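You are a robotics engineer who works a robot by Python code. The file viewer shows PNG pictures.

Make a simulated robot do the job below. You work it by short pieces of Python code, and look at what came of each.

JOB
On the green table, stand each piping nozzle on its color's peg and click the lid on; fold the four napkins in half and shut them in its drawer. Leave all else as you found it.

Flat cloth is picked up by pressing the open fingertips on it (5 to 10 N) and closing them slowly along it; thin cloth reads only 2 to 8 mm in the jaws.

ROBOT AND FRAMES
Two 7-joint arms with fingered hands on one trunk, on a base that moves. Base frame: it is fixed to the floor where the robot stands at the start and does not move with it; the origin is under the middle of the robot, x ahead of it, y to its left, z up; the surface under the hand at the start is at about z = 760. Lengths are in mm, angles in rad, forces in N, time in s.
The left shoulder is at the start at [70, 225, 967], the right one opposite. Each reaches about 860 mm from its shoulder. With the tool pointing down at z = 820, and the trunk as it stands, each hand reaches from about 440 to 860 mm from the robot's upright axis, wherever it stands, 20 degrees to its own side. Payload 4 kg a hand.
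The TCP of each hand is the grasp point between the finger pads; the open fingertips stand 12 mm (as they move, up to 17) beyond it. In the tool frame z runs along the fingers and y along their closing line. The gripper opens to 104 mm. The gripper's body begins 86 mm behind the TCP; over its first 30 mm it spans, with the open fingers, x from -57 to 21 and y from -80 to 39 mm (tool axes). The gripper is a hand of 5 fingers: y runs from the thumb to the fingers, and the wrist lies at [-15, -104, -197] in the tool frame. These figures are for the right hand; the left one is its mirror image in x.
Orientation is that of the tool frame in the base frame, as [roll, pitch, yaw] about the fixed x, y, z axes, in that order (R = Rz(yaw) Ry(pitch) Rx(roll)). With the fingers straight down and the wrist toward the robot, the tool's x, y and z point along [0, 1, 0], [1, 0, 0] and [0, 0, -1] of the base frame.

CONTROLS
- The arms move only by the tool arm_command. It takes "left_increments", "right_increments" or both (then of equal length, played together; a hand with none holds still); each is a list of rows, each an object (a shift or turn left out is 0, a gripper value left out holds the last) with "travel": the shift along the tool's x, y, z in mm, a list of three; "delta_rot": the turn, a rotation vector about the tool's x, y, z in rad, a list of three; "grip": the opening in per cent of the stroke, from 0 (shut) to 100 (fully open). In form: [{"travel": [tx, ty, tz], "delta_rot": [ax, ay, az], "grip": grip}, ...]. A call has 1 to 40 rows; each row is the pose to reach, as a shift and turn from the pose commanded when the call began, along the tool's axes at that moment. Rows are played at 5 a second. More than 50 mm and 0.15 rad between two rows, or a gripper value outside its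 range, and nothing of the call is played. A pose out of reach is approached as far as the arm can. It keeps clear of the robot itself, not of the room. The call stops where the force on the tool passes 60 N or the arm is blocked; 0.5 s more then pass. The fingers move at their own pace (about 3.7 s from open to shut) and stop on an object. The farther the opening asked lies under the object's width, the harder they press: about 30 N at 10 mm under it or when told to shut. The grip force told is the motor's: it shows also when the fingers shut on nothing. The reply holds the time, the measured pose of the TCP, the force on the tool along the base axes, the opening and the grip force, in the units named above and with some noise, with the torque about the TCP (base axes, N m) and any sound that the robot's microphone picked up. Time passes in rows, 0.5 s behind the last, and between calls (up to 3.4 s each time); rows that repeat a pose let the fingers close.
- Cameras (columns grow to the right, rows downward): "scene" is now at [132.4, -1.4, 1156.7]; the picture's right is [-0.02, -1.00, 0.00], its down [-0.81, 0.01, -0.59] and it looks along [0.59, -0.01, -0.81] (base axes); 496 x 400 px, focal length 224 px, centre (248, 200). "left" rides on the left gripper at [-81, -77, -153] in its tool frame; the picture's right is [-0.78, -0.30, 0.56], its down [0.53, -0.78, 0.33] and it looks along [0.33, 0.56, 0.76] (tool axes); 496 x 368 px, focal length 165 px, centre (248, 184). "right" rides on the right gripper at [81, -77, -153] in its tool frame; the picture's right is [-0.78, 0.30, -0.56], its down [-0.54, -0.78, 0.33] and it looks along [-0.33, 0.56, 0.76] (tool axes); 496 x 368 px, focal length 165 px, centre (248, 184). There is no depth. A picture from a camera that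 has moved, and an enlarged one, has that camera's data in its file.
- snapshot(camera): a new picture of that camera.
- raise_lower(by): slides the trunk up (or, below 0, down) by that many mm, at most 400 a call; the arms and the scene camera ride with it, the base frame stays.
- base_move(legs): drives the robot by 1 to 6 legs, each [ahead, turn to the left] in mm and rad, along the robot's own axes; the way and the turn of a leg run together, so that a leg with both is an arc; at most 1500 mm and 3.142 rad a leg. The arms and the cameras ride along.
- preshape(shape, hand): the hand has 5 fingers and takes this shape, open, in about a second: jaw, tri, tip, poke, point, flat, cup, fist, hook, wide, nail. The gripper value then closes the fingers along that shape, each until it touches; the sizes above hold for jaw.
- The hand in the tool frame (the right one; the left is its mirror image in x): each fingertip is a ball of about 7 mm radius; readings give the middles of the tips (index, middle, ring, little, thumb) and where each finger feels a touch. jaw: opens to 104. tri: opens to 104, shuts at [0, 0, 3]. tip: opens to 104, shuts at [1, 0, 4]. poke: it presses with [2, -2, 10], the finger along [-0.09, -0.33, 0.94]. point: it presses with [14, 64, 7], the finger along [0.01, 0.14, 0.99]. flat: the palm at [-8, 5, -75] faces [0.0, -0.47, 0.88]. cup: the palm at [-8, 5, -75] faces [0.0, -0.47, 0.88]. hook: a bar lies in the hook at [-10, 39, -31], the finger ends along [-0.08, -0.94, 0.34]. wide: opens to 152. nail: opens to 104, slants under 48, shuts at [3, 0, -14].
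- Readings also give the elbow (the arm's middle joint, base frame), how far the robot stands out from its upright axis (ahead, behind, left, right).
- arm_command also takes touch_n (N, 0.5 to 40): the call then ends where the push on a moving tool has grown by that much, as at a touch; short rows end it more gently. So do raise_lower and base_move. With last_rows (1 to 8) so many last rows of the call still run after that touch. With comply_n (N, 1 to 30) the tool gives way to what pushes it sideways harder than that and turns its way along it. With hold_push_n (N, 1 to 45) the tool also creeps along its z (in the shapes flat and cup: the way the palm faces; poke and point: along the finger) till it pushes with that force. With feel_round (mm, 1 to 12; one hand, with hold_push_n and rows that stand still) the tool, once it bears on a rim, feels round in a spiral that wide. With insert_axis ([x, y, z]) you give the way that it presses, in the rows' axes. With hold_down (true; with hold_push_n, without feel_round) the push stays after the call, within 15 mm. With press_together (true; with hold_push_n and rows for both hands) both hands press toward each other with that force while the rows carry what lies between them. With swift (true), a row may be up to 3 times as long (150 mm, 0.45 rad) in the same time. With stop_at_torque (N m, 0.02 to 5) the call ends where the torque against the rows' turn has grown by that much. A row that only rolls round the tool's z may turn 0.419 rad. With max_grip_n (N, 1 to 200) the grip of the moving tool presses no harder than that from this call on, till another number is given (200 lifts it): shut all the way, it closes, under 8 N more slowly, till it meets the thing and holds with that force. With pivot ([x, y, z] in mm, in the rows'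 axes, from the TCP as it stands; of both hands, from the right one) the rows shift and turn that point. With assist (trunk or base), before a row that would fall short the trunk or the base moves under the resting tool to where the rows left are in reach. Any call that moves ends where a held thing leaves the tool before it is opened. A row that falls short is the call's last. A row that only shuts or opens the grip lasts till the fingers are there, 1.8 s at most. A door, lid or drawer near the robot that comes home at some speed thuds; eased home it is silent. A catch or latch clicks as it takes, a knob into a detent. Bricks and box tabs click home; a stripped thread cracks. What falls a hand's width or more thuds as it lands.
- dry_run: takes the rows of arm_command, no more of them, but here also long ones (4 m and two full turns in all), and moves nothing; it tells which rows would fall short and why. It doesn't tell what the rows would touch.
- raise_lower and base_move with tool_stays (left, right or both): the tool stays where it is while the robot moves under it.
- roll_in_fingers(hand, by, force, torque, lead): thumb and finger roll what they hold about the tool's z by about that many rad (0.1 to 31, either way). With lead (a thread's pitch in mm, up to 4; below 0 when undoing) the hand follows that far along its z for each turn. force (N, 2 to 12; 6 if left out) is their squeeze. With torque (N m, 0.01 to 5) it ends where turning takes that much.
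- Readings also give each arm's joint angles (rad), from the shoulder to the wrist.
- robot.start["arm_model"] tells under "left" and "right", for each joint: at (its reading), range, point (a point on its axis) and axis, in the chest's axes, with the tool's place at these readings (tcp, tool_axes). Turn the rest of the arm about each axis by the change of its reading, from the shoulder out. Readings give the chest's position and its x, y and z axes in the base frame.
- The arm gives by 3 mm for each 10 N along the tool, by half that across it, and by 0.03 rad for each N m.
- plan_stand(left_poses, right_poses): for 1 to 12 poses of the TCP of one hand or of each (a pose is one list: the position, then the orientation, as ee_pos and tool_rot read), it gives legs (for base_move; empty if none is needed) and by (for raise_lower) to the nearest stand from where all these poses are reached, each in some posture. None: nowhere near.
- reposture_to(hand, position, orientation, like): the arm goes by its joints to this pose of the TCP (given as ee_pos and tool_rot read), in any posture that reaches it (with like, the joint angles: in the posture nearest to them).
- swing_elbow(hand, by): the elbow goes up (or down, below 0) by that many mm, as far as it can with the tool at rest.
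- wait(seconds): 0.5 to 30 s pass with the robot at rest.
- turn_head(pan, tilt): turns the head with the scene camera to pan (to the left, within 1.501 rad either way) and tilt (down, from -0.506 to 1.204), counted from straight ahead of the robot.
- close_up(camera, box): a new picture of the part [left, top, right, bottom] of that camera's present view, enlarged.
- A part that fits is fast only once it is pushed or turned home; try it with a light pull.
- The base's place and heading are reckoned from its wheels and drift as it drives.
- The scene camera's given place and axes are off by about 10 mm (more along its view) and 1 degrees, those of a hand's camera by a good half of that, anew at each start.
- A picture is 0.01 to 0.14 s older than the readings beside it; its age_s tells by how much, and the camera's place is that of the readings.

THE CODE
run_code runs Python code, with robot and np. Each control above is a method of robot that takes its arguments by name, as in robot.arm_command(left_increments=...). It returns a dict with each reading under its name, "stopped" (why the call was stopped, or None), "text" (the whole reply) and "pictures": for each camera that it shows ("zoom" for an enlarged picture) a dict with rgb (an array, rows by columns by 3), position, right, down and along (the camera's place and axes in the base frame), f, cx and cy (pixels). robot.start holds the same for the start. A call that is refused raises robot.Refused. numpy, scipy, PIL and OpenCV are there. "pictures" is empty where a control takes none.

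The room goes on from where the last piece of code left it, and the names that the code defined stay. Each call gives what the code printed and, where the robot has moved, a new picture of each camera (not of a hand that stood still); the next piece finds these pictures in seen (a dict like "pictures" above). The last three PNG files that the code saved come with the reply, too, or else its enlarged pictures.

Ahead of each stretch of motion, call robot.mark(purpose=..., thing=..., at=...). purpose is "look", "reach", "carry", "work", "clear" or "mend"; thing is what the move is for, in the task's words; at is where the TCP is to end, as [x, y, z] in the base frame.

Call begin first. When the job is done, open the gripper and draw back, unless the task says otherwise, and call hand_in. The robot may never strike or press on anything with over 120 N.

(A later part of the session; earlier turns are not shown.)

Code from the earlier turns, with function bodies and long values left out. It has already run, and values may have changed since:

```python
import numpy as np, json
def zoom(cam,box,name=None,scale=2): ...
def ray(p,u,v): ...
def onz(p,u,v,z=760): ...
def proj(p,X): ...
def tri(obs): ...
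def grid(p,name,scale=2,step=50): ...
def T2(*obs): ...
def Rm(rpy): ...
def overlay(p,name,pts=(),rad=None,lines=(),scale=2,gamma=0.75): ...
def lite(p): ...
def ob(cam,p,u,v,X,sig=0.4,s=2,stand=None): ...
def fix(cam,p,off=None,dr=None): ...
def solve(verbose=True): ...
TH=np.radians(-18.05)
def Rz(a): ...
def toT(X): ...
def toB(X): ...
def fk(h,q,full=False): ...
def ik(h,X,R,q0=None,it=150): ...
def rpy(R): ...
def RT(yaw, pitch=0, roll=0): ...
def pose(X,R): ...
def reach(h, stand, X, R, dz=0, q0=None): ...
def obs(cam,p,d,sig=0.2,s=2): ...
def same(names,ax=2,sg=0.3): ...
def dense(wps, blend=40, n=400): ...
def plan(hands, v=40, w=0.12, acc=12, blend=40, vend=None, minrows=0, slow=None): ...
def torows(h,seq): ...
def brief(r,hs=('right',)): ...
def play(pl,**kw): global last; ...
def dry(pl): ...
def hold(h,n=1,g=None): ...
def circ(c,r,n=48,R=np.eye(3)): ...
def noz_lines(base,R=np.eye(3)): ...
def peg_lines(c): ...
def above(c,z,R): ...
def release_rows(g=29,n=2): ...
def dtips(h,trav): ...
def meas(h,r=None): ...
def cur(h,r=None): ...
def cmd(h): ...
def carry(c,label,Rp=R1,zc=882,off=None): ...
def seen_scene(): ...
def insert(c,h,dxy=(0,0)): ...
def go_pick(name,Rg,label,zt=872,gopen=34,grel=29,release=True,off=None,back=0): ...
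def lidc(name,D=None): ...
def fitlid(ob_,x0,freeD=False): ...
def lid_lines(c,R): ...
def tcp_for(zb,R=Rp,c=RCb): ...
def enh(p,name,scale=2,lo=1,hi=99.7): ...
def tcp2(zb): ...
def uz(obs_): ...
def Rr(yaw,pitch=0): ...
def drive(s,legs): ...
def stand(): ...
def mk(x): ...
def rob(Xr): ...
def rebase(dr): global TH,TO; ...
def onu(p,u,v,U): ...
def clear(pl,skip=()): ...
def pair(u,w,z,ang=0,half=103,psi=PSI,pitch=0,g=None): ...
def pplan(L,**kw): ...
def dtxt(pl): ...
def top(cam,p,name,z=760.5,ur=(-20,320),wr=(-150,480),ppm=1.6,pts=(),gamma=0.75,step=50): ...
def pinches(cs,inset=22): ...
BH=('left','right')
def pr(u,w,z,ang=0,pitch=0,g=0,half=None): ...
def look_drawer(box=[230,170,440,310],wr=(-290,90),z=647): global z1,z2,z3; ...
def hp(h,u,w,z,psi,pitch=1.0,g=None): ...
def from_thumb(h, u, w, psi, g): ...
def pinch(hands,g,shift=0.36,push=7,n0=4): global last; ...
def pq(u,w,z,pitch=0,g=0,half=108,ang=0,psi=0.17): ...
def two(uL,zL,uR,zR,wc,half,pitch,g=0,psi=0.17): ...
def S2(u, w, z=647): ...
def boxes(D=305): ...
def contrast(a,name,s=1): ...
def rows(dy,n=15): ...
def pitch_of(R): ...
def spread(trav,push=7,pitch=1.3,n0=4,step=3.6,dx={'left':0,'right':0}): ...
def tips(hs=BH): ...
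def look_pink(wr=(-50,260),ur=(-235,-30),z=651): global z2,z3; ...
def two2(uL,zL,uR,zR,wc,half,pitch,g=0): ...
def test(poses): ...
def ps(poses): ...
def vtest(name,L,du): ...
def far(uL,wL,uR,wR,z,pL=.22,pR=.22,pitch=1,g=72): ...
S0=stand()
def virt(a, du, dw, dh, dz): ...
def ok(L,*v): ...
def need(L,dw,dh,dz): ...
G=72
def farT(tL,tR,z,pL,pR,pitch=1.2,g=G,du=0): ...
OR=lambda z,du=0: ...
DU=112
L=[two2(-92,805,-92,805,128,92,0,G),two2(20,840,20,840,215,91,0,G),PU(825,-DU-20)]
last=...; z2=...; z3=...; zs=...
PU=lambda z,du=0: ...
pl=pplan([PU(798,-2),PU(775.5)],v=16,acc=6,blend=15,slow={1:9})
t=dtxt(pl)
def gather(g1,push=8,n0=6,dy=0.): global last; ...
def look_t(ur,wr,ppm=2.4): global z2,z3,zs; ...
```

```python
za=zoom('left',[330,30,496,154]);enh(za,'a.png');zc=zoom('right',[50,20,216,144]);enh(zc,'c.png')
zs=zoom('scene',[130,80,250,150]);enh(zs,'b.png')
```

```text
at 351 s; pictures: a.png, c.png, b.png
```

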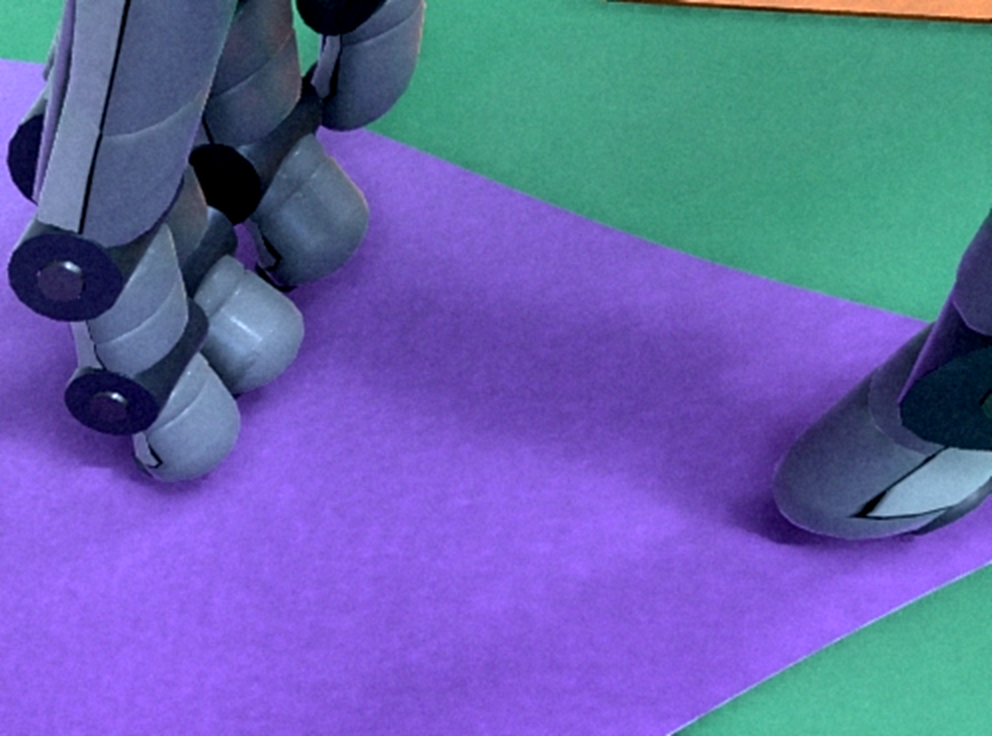

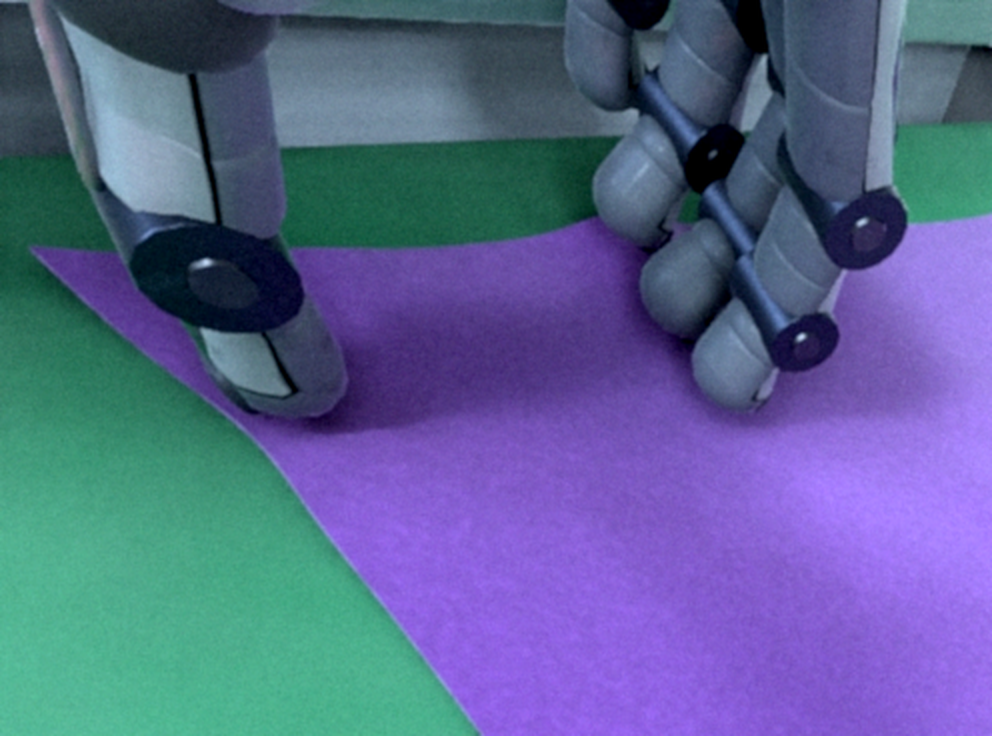

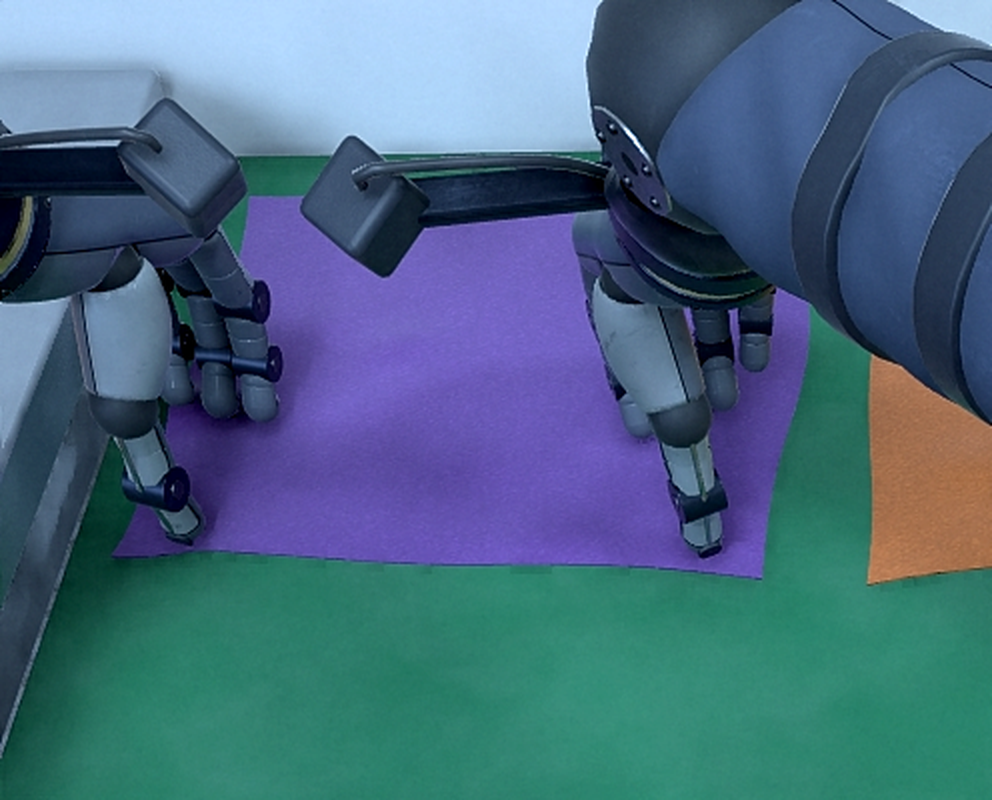

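```python
def settle(push=9,n=6,hs=BH):
    global last
    r=robot.arm_command(**{h+'_increments':[{'travel':[0,0,0]}]*n for h in hs},hold_push_n=push,max_grip_n=200);last=r;brief(r,hs)
def close_to(gs,hs=BH):
    global last
    r=robot.arm_command(**{h+'_increments':[{'grip':float(g)} for g in gs] for h in hs});last=r;brief(r,hs);tips(hs)
def near_look():
    global za,zc,zs
    za=zoom('left',[330,30,496,154]);enh(za,'a.png');zc=zoom('right',[50,20,216,144]);enh(zc,'c.png')
robot.mark(purpose='reach',thing='purple napkin',at=meas('right')[0].tolist())
settle(9,5)
close_to([44,38,32,26,20])
near_look();zs=zoom('scene',[130,80,250,150]);enh(zs,'b.png')
```

```text
t 352.6 stopped: None
  left [944.9 288.3 772.5] T [367.1 405.5 772.5] [3.128, 0.002, 1.1] F [-0.3, 0.5, 9.7] open 53.4 gf 0.1
  right [879.5 122.7 772.4] T [354.5 227.9 772.4] [3.129, 0.002, 1.565] F [-1.5, -1.8, 8.4] open 53.4 gf 0.0
  | left_mean force: [0.39, -1.16, 7.51]
  | left_touch: [-, -, -, -, [-3.0, -38.5, 11.6]]
  | right_mean force: [-0.1, -0.94, 7.57]
  | left joints allow a turn about the tool's z of: [0.698, -1.396]
  | right joints allow a turn about the tool's z of: [0.175, -0.175]
  | stops so far: 2, the hardest at 116 N
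t 354.2 stopped: stopped in row 2 (left hand): the held thing left the tool; the commanded pose is now the measured one
  left [947.9 287.1 772.6] T [370.4 405.3 772.6] [3.115, 0.003, 1.099] F [-0.2, -1.6, 2.6] open 42.0 gf 0.0
  right [882.8 122.8 771.6] T [357.6 229.  771.6] [3.117, 0.004, 1.567] F [0.5, 0.7, 2.5] open 21.0 gf 4.1
  | left_mean force: [-0.88, -0.18, 7.91]
  | right_mean force: [-0.16, -0.41, 6.11]
  | left joints allow a turn about the tool's z of: [0.698, -1.396]
  | right joints allow a turn about the tool's z of: [0.175, -0.175]
  | stops so far: 2, the hardest at 116 N
  | stopped in row 2 (left hand): the held thing left the tool; the commanded pose is now the measured one
left [[397.0, 395.0, 770.0], [401.0, 411.0, 769.0], [403.0, 428.0, 772.0], [407.0, 442.0, 786.0], [342.0, 410.0, 769.0]]
right [[370.0, 239.0, 769.0], [378.0, 224.0, 769.0], [377.0, 207.0, 772.0], [383.0, 191.0, 784.0], [346.0, 226.0, 770.0]]
at 355 s; pictures: scene, left, a.png, c.png, b.png
```

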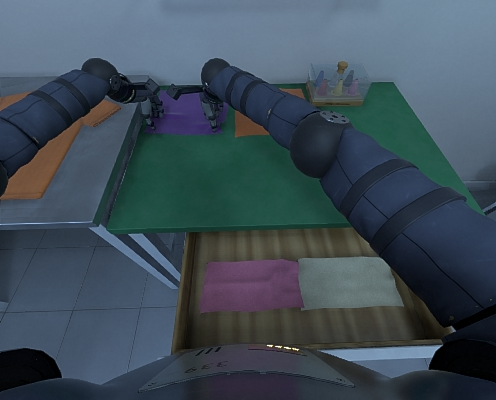

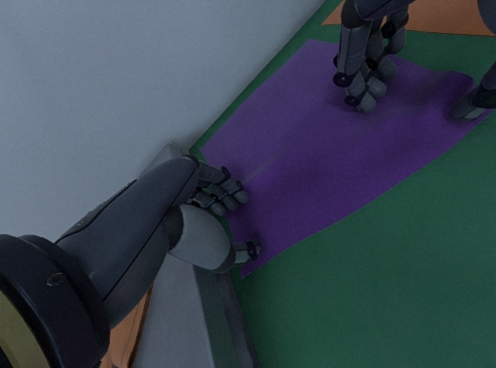

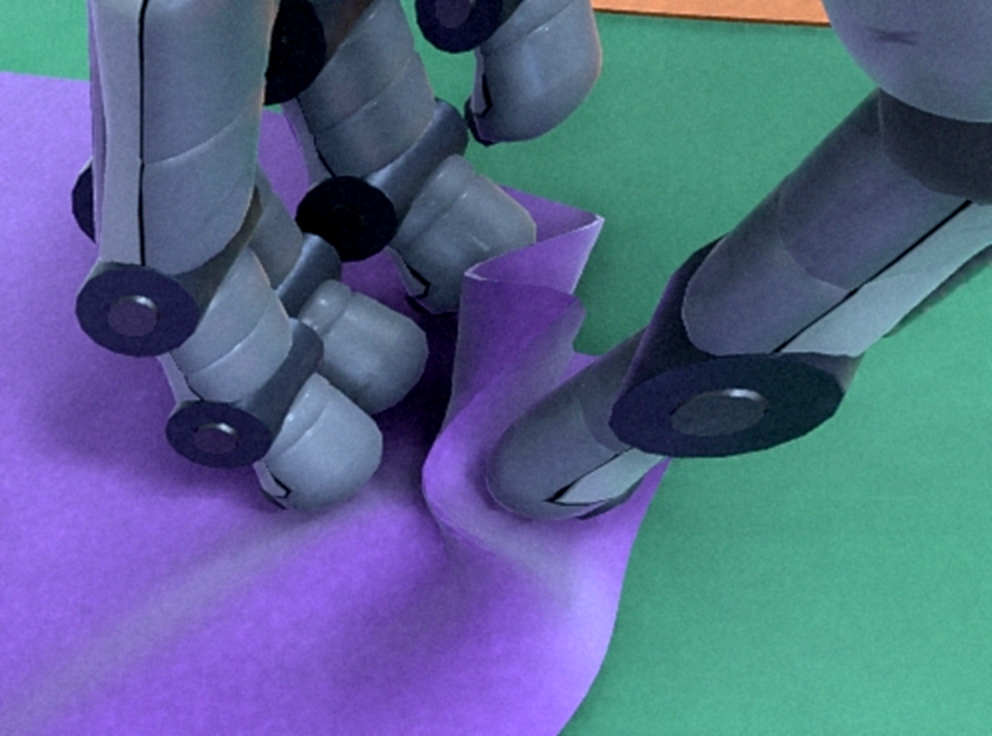

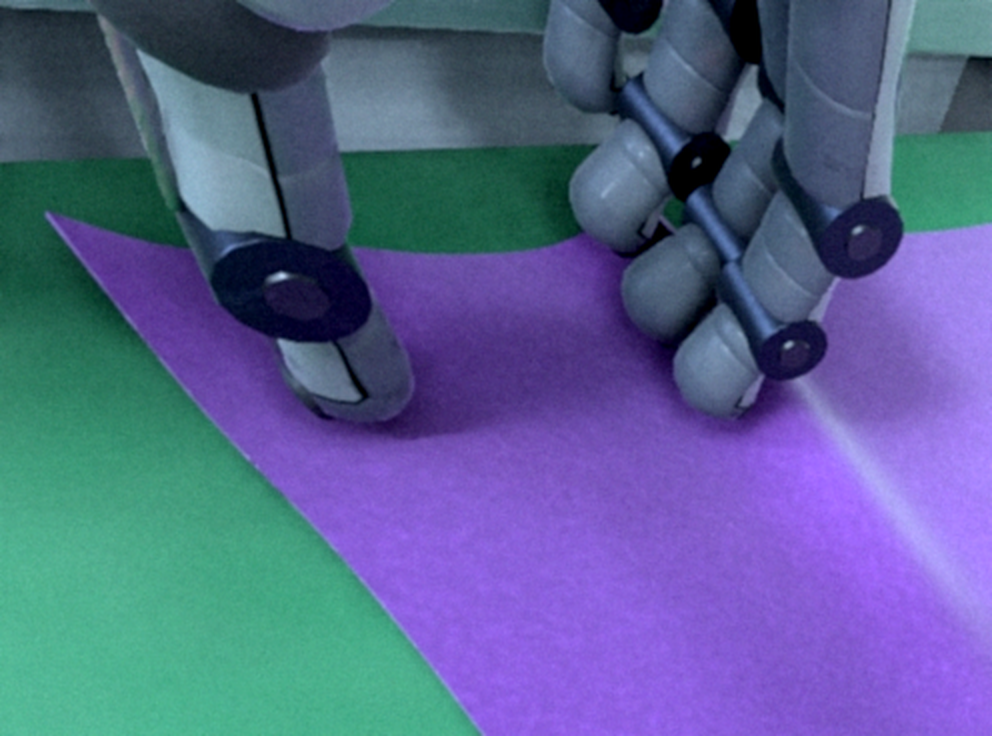

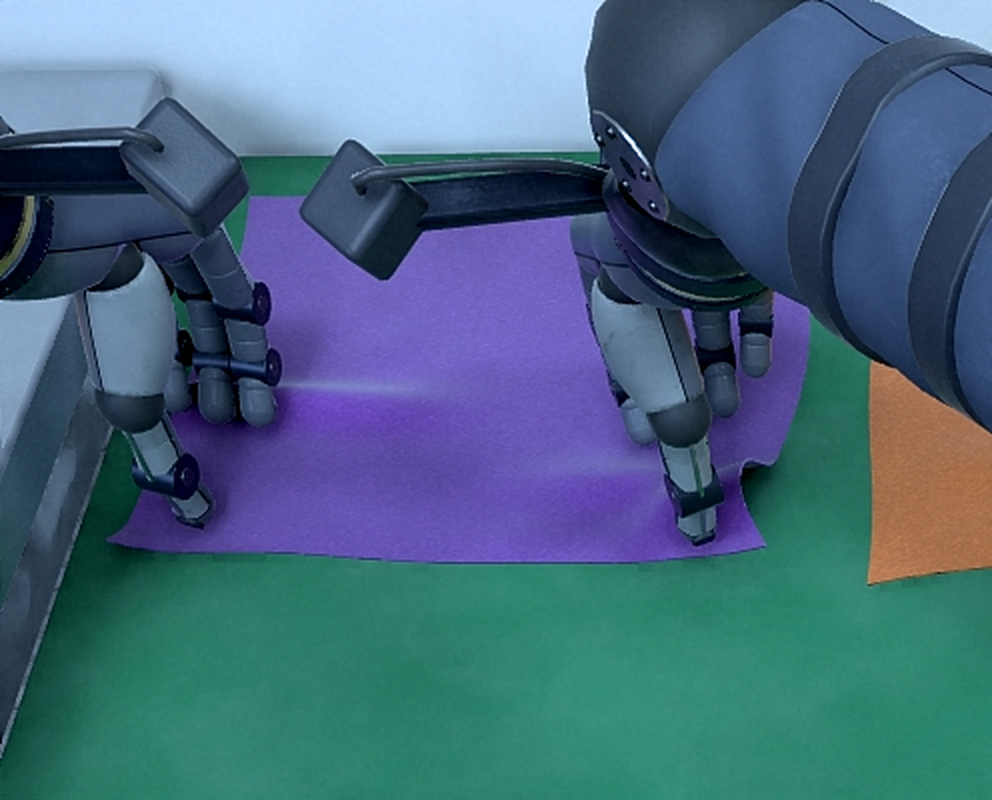

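```python
uL,wL=from_thumb('left',336,415,0.17,80);print(uL,wL)
pl=plan({'left':[hp('left',376,405.5,783,.17,0.8,80),hp('left',uL,wL,783,.17,0.3,80),hp('left',uL,wL,775,.17,0.3,80)]},v=5,acc=4,blend=4,minrows=9)
p,R=cur('right');pl['right']=[(p,R,0.)]*len(pl['left'])
clear(pl);t=dtxt(pl);print(len(pl['left']),t[:100])
if 'every row' in t:
    robot.mark(purpose='mend',thing='purple napkin',at=toB([uL,wL,772]).tolist())
    r=play(pl);tips()
    near_look()
```

```text
384.8850044387142 406.608555486277
left {'table': (4, 0, (-0.0, -22.0, 2.0)), 'nb': (11, 6, (43.0, 20.0, -15.0))}
right {'table': (-1, 0, (0.0, 22.0, 3.0))}
9 every row is in reach
t 357.5 stopped: None
  left [961.8 283.4 775.4] T [384.7 405.9 775.4] [3.135, -0.002, 1.091] F [-0.6, -1.5, -0.2] open 83.1 gf 0.1
  right [881.9 123.3 771.9] T [356.6 229.2 771.9] [3.122, 0.002, 1.567] F [-1.4, 0.2, 4.9] open 1.5 gf 30.2
  | left joints allow a turn about the tool's z of: [0.524, -1.222]
  | right joints allow a turn about the tool's z of: [0.175, -0.175]
  | stops so far: 2, the hardest at 116 N
left [[432.0, 391.0, 772.0], [435.0, 408.0, 772.0], [438.0, 424.0, 776.0], [439.0, 440.0, 791.0], [335.0, 415.0, 772.0]]
right [[353.0, 234.0, 770.0], [359.0, 218.0, 771.0], [364.0, 202.0, 771.0], [372.0, 188.0, 784.0], [342.0, 224.0, 770.0]]
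at 359 s; pictures: scene, right, left, a.png, c.png
```

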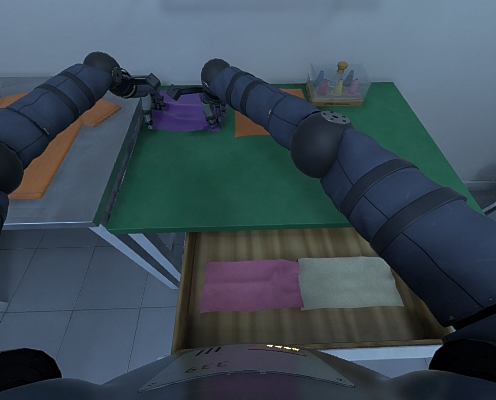

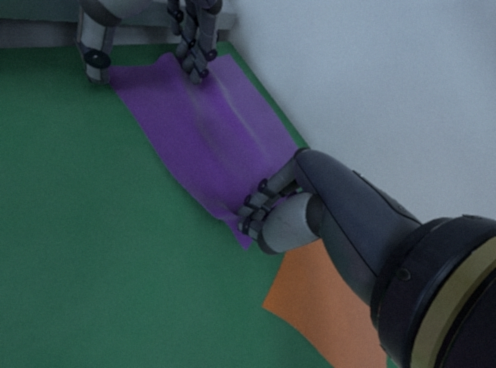

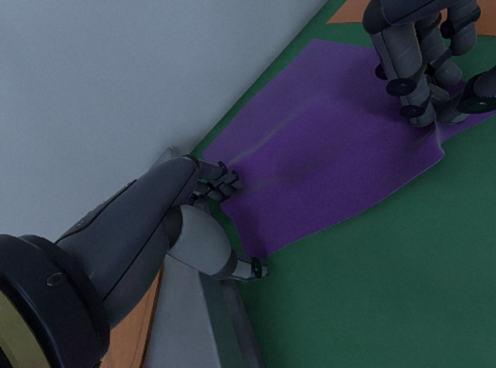

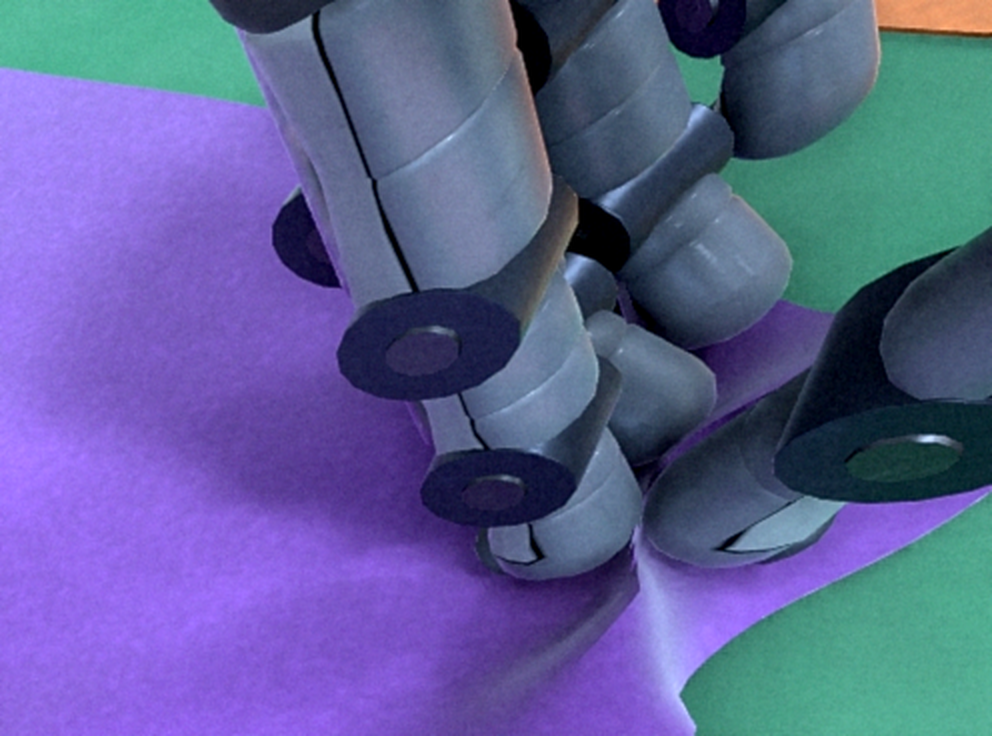

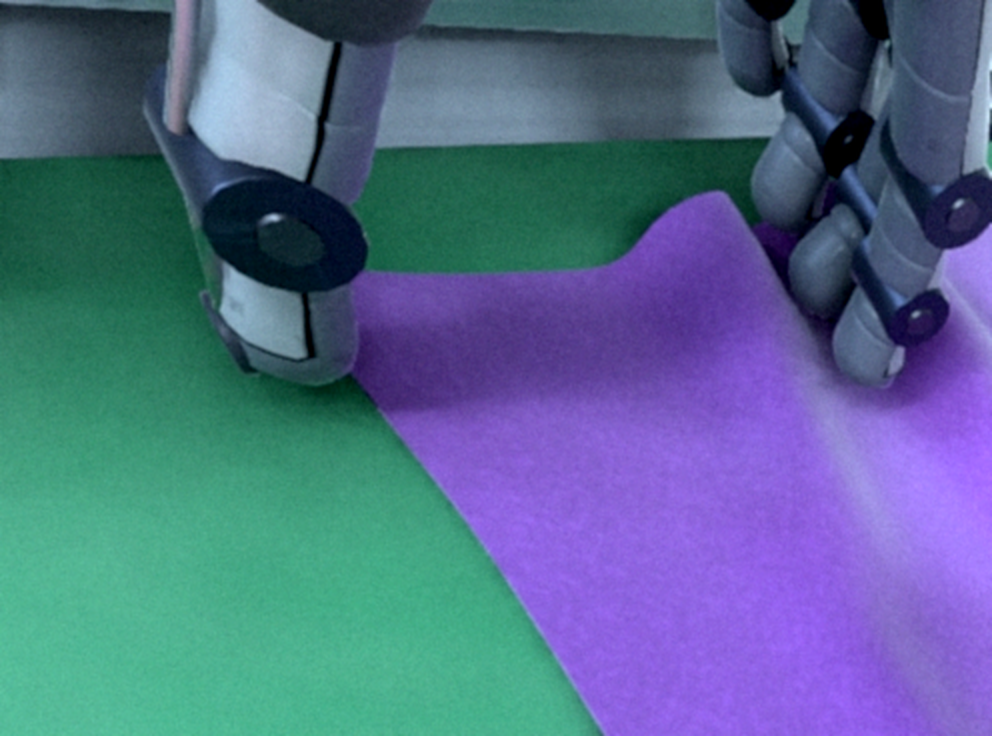

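```python
C=fix('right',zc)
for p in ((355,370),(470,525),(600,730),(365,270),(610,265)): print(p,toT(onz(C,p[0]/2,p[1]/2,760.8)))
zd=zoom('left',[190,140,330,300]);enh(zd,'a.png')
zs=zoom('scene',[130,80,250,150]);_=top('scene',zs,'b.png',z=760.5,ur=(290,590),wr=(150,480),ppm=2.6,step=25)
```

```text
(355, 370) [345.8 416.5 760.8]
(470, 525) [341.9 387.1 760.8]
(600, 730) [333.6 348.6 760.8]
(365, 270) [360.1 433.5 760.8]
(610, 265) [403.3 429.1 760.8]
at 363 s; pictures: a.png, b.png
```

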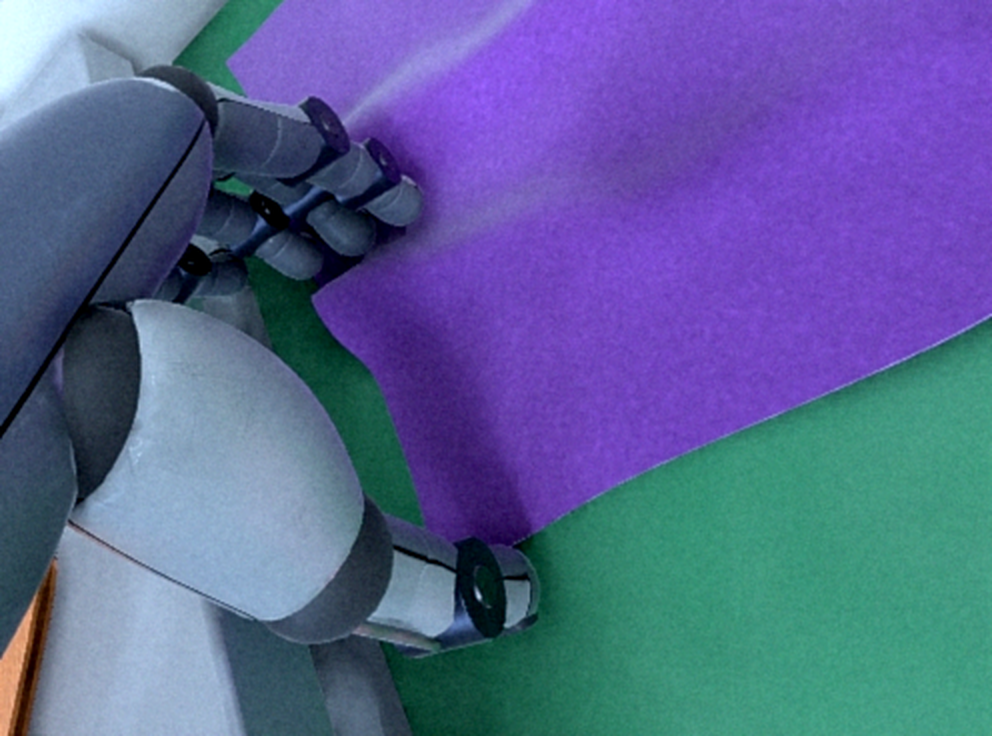

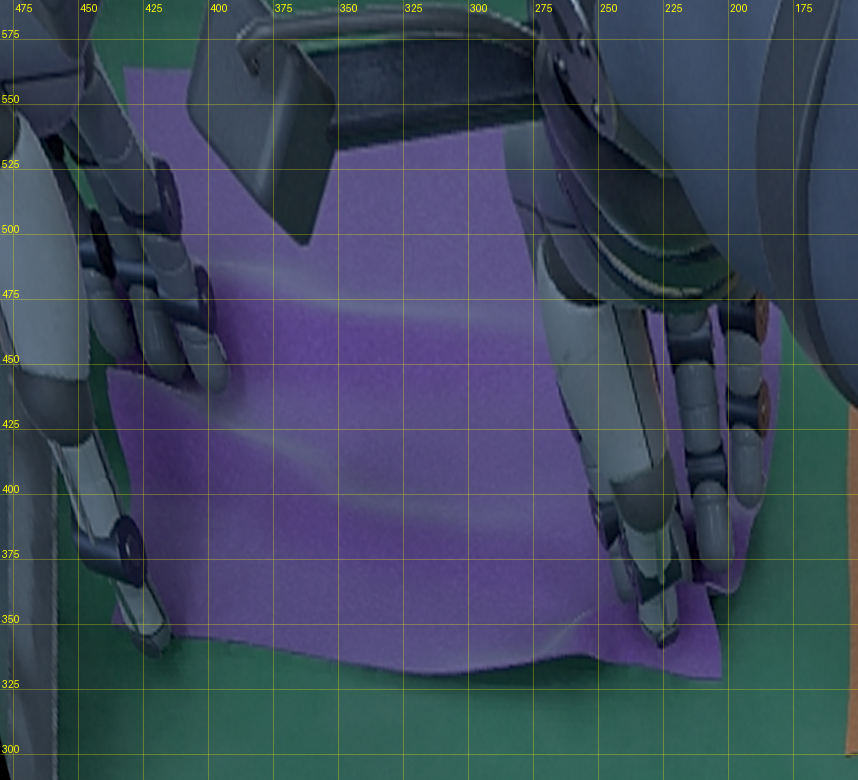

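```python
def pinch2(hands,g,shift=0.2,push=8,n0=6,ease=1.5):
    global last
    stroke=g*1.04;n=max(2,int(round(stroke/5.6)))
    rr=[{'travel':[0,0,0]} for i in range(n0)]
    for i in range(n): rr.append({'travel':[0,-shift*stroke*(i+1)/n,-ease*max(0,(i+1-(n-2))/2)],'grip':0.})
    r=robot.arm_command(**{h+'_increments':rr for h in hands},hold_push_n=push,max_grip_n=200);last=r;brief(r,hands);tips(hands);return r
uL,wL=from_thumb('left',352,413,0.17,46);print(uL,wL)
pl=plan({'left':[hp('left',385,406,796,.17,0.3,None),hp('left',uL,wL,797,.17,0.4,46),hp('left',uL,wL,775,.17,0.4,46)]},v=9,acc=6,blend=3,slow={1:0.25})
clear(pl);t=dtxt(pl);print(len(pl['left']),t[:100],[a[2] for a in pl['left']])
if 'every row' in t:
    robot.mark(purpose='mend',thing='purple napkin',at=toB([uL,wL,772]).tolist())
    r=play(pl);tips(('left',))
    if not r['stopped']:
        near_look();enh(zc,'b.png')
        r=pinch2(('left',),46)
        near_look()
```

```text
383.4598657597532 407.5996994177815
left {'table': (5, 25, (-0.0, 22.0, 3.0)), 'nb': (10, 23, (43.0, 20.0, -15.0))}
26 every row is in reach [None, None, None, 46, 46, 46, 46, 46, 46, 46, 46, 46, 46, 46, 46, 46, 46, 46, 46, 46, 46, 46, 46, 46, 46, 46]
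t 371.6 stopped: None
  left [961.2 284.7 775.7] T [383.8 407.  775.7] [3.135, -0.002, 1.091] F [-1.1, -0.2, 0.4] open 46.8 gf 0.1
  | left joints allow a turn about the tool's z of: [0.524, -1.222]
  | stops so far: 2, the hardest at 116 N
left [[412.0, 396.0, 771.0], [416.0, 412.0, 772.0], [419.0, 428.0, 776.0], [424.0, 444.0, 788.0], [352.0, 414.0, 772.0]]
t 377.1 stopped: None
  left [953.2 289.2 770.5] T [374.8 408.9 770.5] [3.133, -0.004, 1.091] F [1.2, -0.6, 4.8] open 10.5 gf 29.9
  | left joints allow a turn about the tool's z of: [0.524, -1.396]
  | stops so far: 2, the hardest at 116 N
left [[384.0, 401.0, 769.0], [381.0, 419.0, 767.0], [386.0, 434.0, 770.0], [391.0, 449.0, 783.0], [372.0, 406.0, 773.0]]
at 377 s; pictures: scene, left, b.png, a.png, c.png
```

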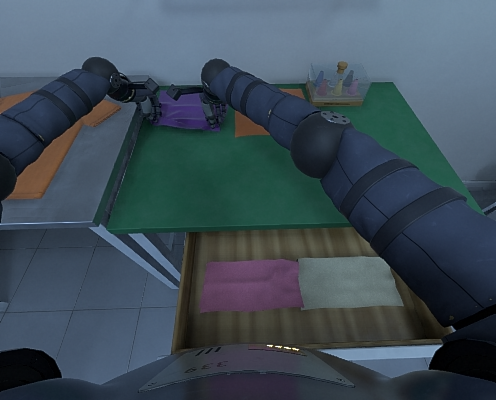

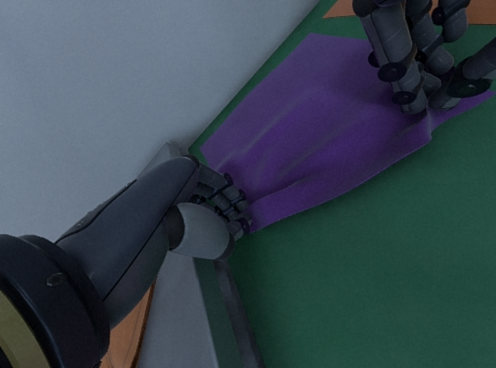

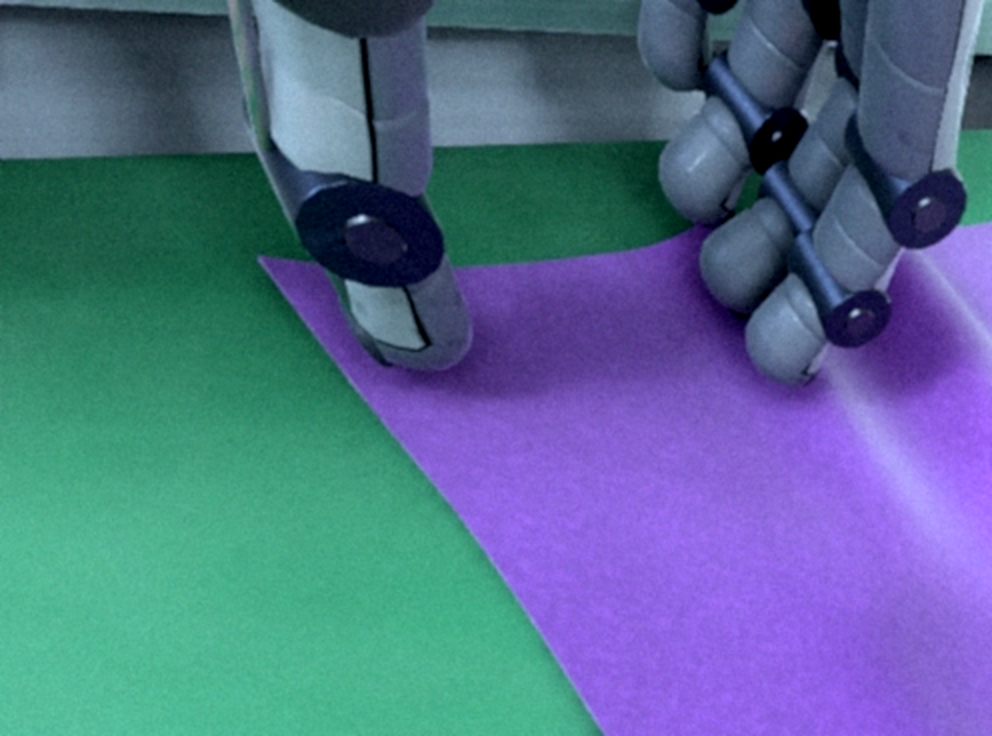

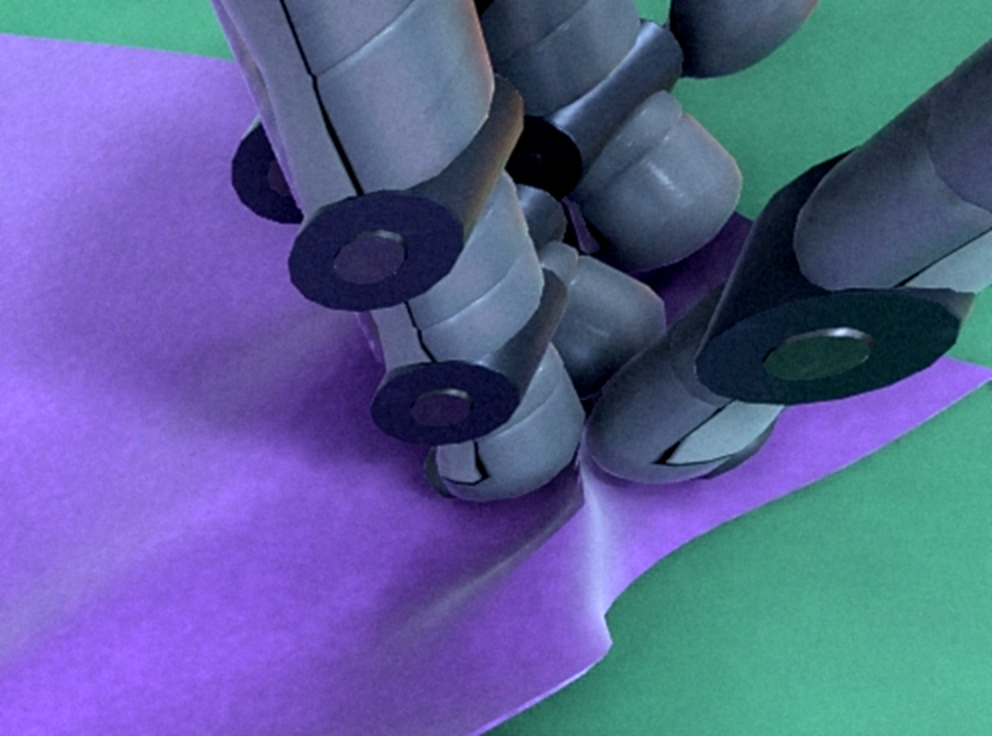

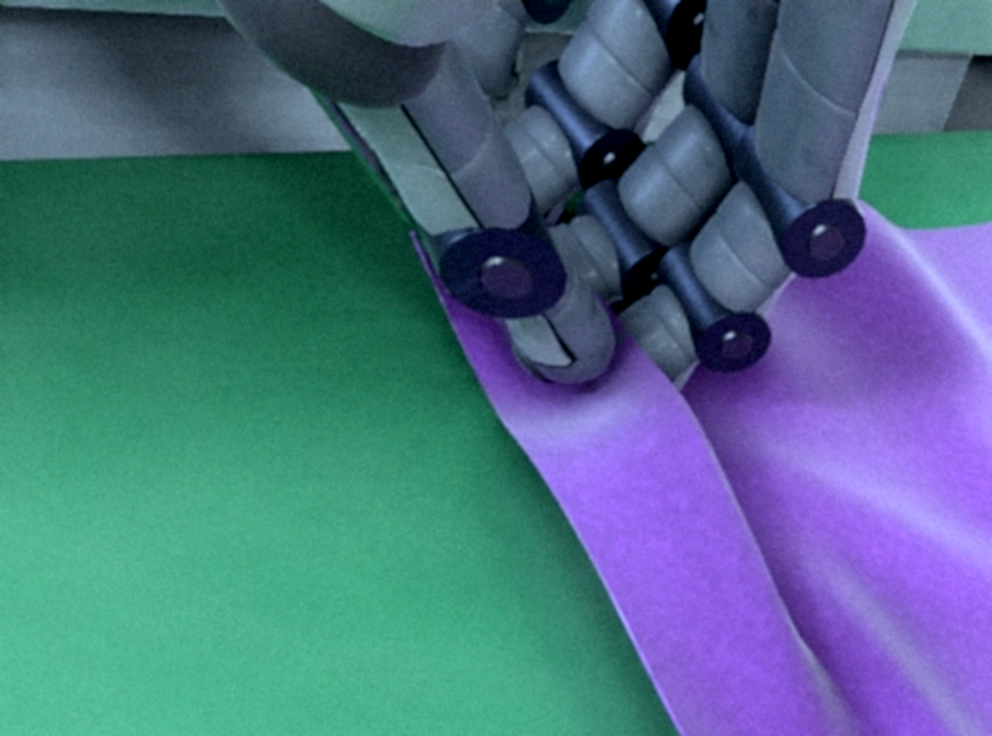

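```python
def tw(uL,zL,uR,zR,wc,half,pitch,g=0,pL=.2,pR=.24):
    return {'left':hp('left',uL,wc+half,zL,pL,pitch,g),'right':hp('right',uR,wc-half,zR,pR,pitch,g)}
pl=pplan([tw(362,812,345,812,317,88,0.5,pL=.18,pR=.28)],v=14,acc=5,vend=10);clear(pl)
robot.mark(purpose='carry',thing='purple napkin',at=toB([40,150,965]).tolist())
r=play(pl);tips()
z2=zoom('right',[0,0,330,300]);z3=zoom('left',[166,0,496,300]);enh(z2,'b.png');enh(z3,'c.png')
```

```text
left {'table': (2, 0, (-0.0, 22.0, 3.0)), 'nb': (9, 0, (43.0, 20.0, -15.0))}
right {'table': (3, 0, (0.0, 22.0, 3.0))}
t 379.3 stopped: None
  left [940.3 288.7 812.2] T [362.6 404.5 812.2] [3.136, -0.002, 1.084] F [-0.7, -0.5, 0.1] open 0.0 gf 30.4
  right [870.8 126.5 812.6] T [345.1 228.9 812.6] [3.136, -0.002, 1.548] F [0.5, -0.8, -0.6] open 0.0 gf 29.9
  | left joints allow a turn about the tool's z of: [0.698, -1.571]
  | right joints allow a turn about the tool's z of: [0.349, -0.524]
  | stops so far: 2, the hardest at 116 N
left [[374.0, 395.0, 807.0], [354.0, 417.0, 814.0], [366.0, 432.0, 811.0], [372.0, 447.0, 825.0], [366.0, 397.0, 815.0]]
right [[342.0, 234.0, 810.0], [347.0, 219.0, 810.0], [352.0, 202.0, 812.0], [360.0, 187.0, 825.0], [330.0, 225.0, 811.0]]
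at 379 s; pictures: scene, right, left, b.png, c.png
```

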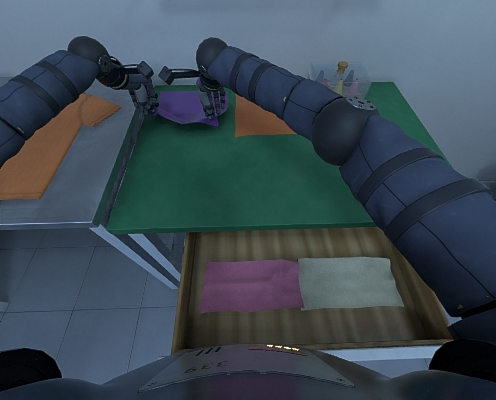

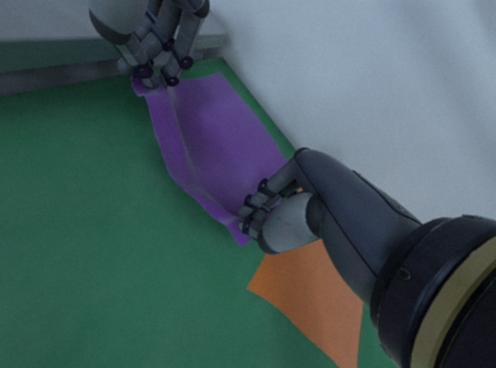

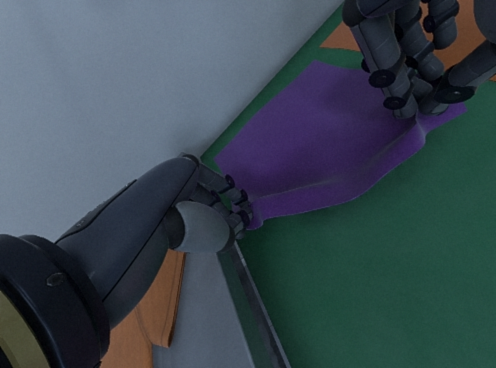

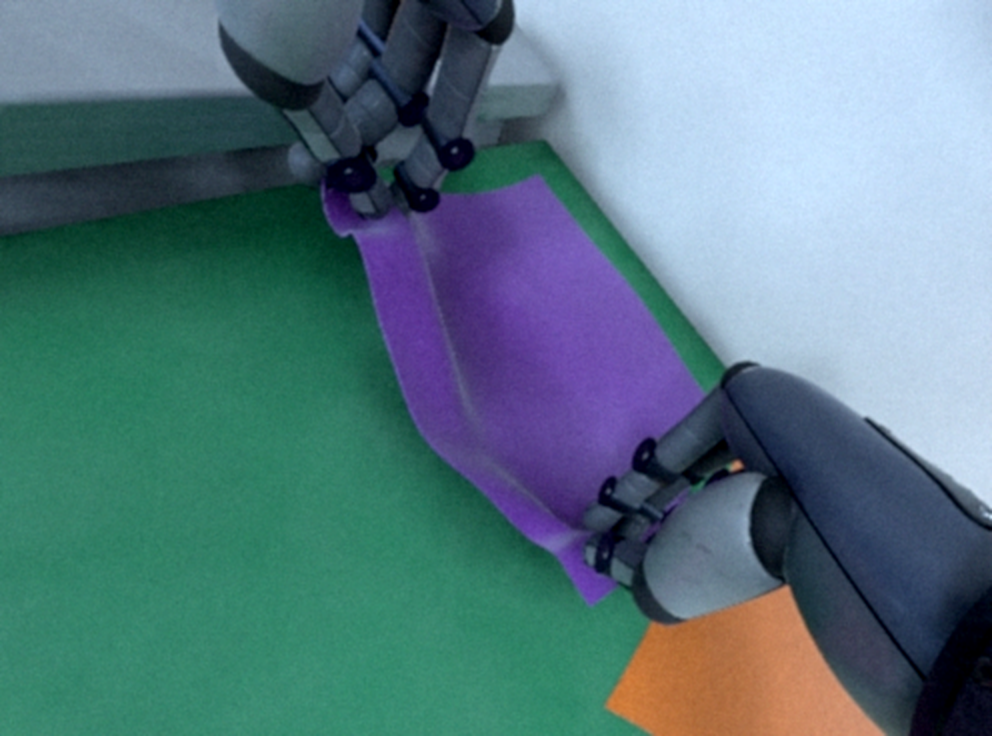

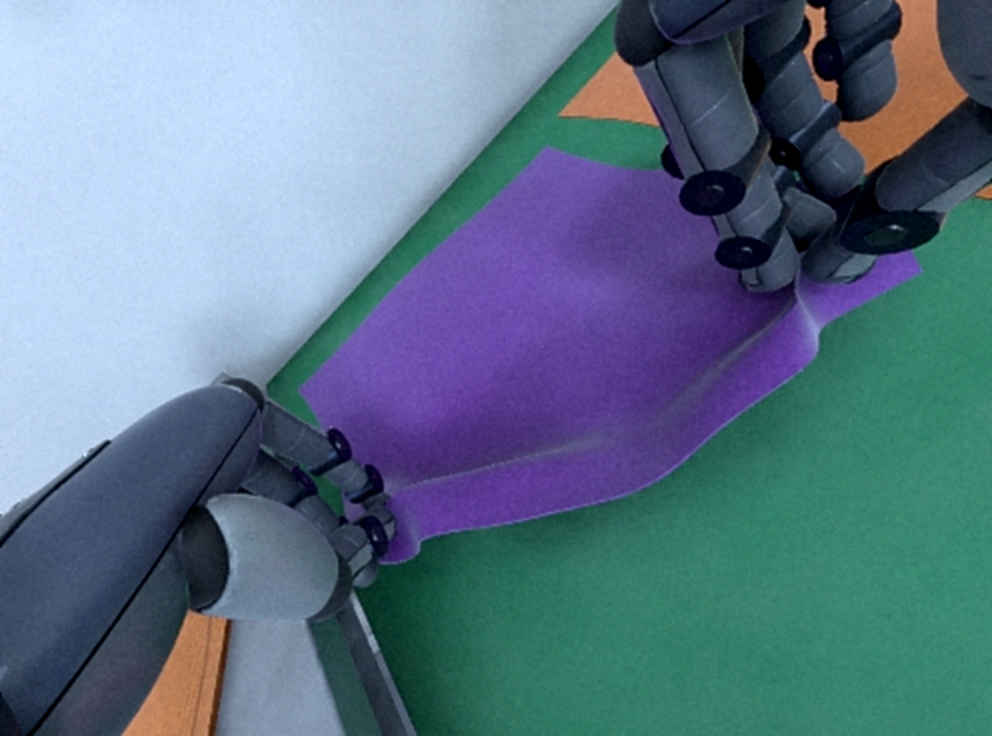

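```python
WC=277;HF=96
L=[tw(335,865,325,875,316,94,0),tw(225,935,225,958,304,HF,-8),tw(100,958,100,983,282,HF,-18),tw(26,956,26,981,WC,HF,-25)]
pl=pplan(L,v=34,acc=8,blend=45);clear(pl);t=dtxt(pl);print(len(pl['left']),t[:200])
if 'every row' in t:
    r=play(pl)
    z1=zoom('scene',[90,90,290,250]);z2=zoom('right',[0,0,400,368]);z3=zoom('left',[96,0,496,368]);enh(z1,'a.png');enh(z2,'b.png');enh(z3,'c.png')
```

```text
left {'table': (47, 0, (-0.0, 22.0, 3.0)), 'nb': (29, 0, (43.0, 20.0, -15.0))}
right {'table': (48, 0, (0.0, 22.0, 3.0))}
16 every row is in reach
t 382.9 stopped: None
  left [609.8 359.6 956.4] T [ 26.1 372.9 956.4] [-2.707, 0.002, 1.069] F [-0.6, -0.5, 1.2] open 0.0 gf 30.0
  right [551.8 175.8 981.6] T [ 26.  180.1 981.6] [-2.702, 0.003, 1.508] F [1.9, 1.0, -1.7] open 0.0 gf 29.9
  | left joints allow a turn about the tool's z of: [2.793, -2.443]
  | right joints allow a turn about the tool's z of: [1.396, -2.618]
  | stops so far: 2, the hardest at 116 N
at 383 s; pictures: scene, right, left, a.png, b.png, c.png
```

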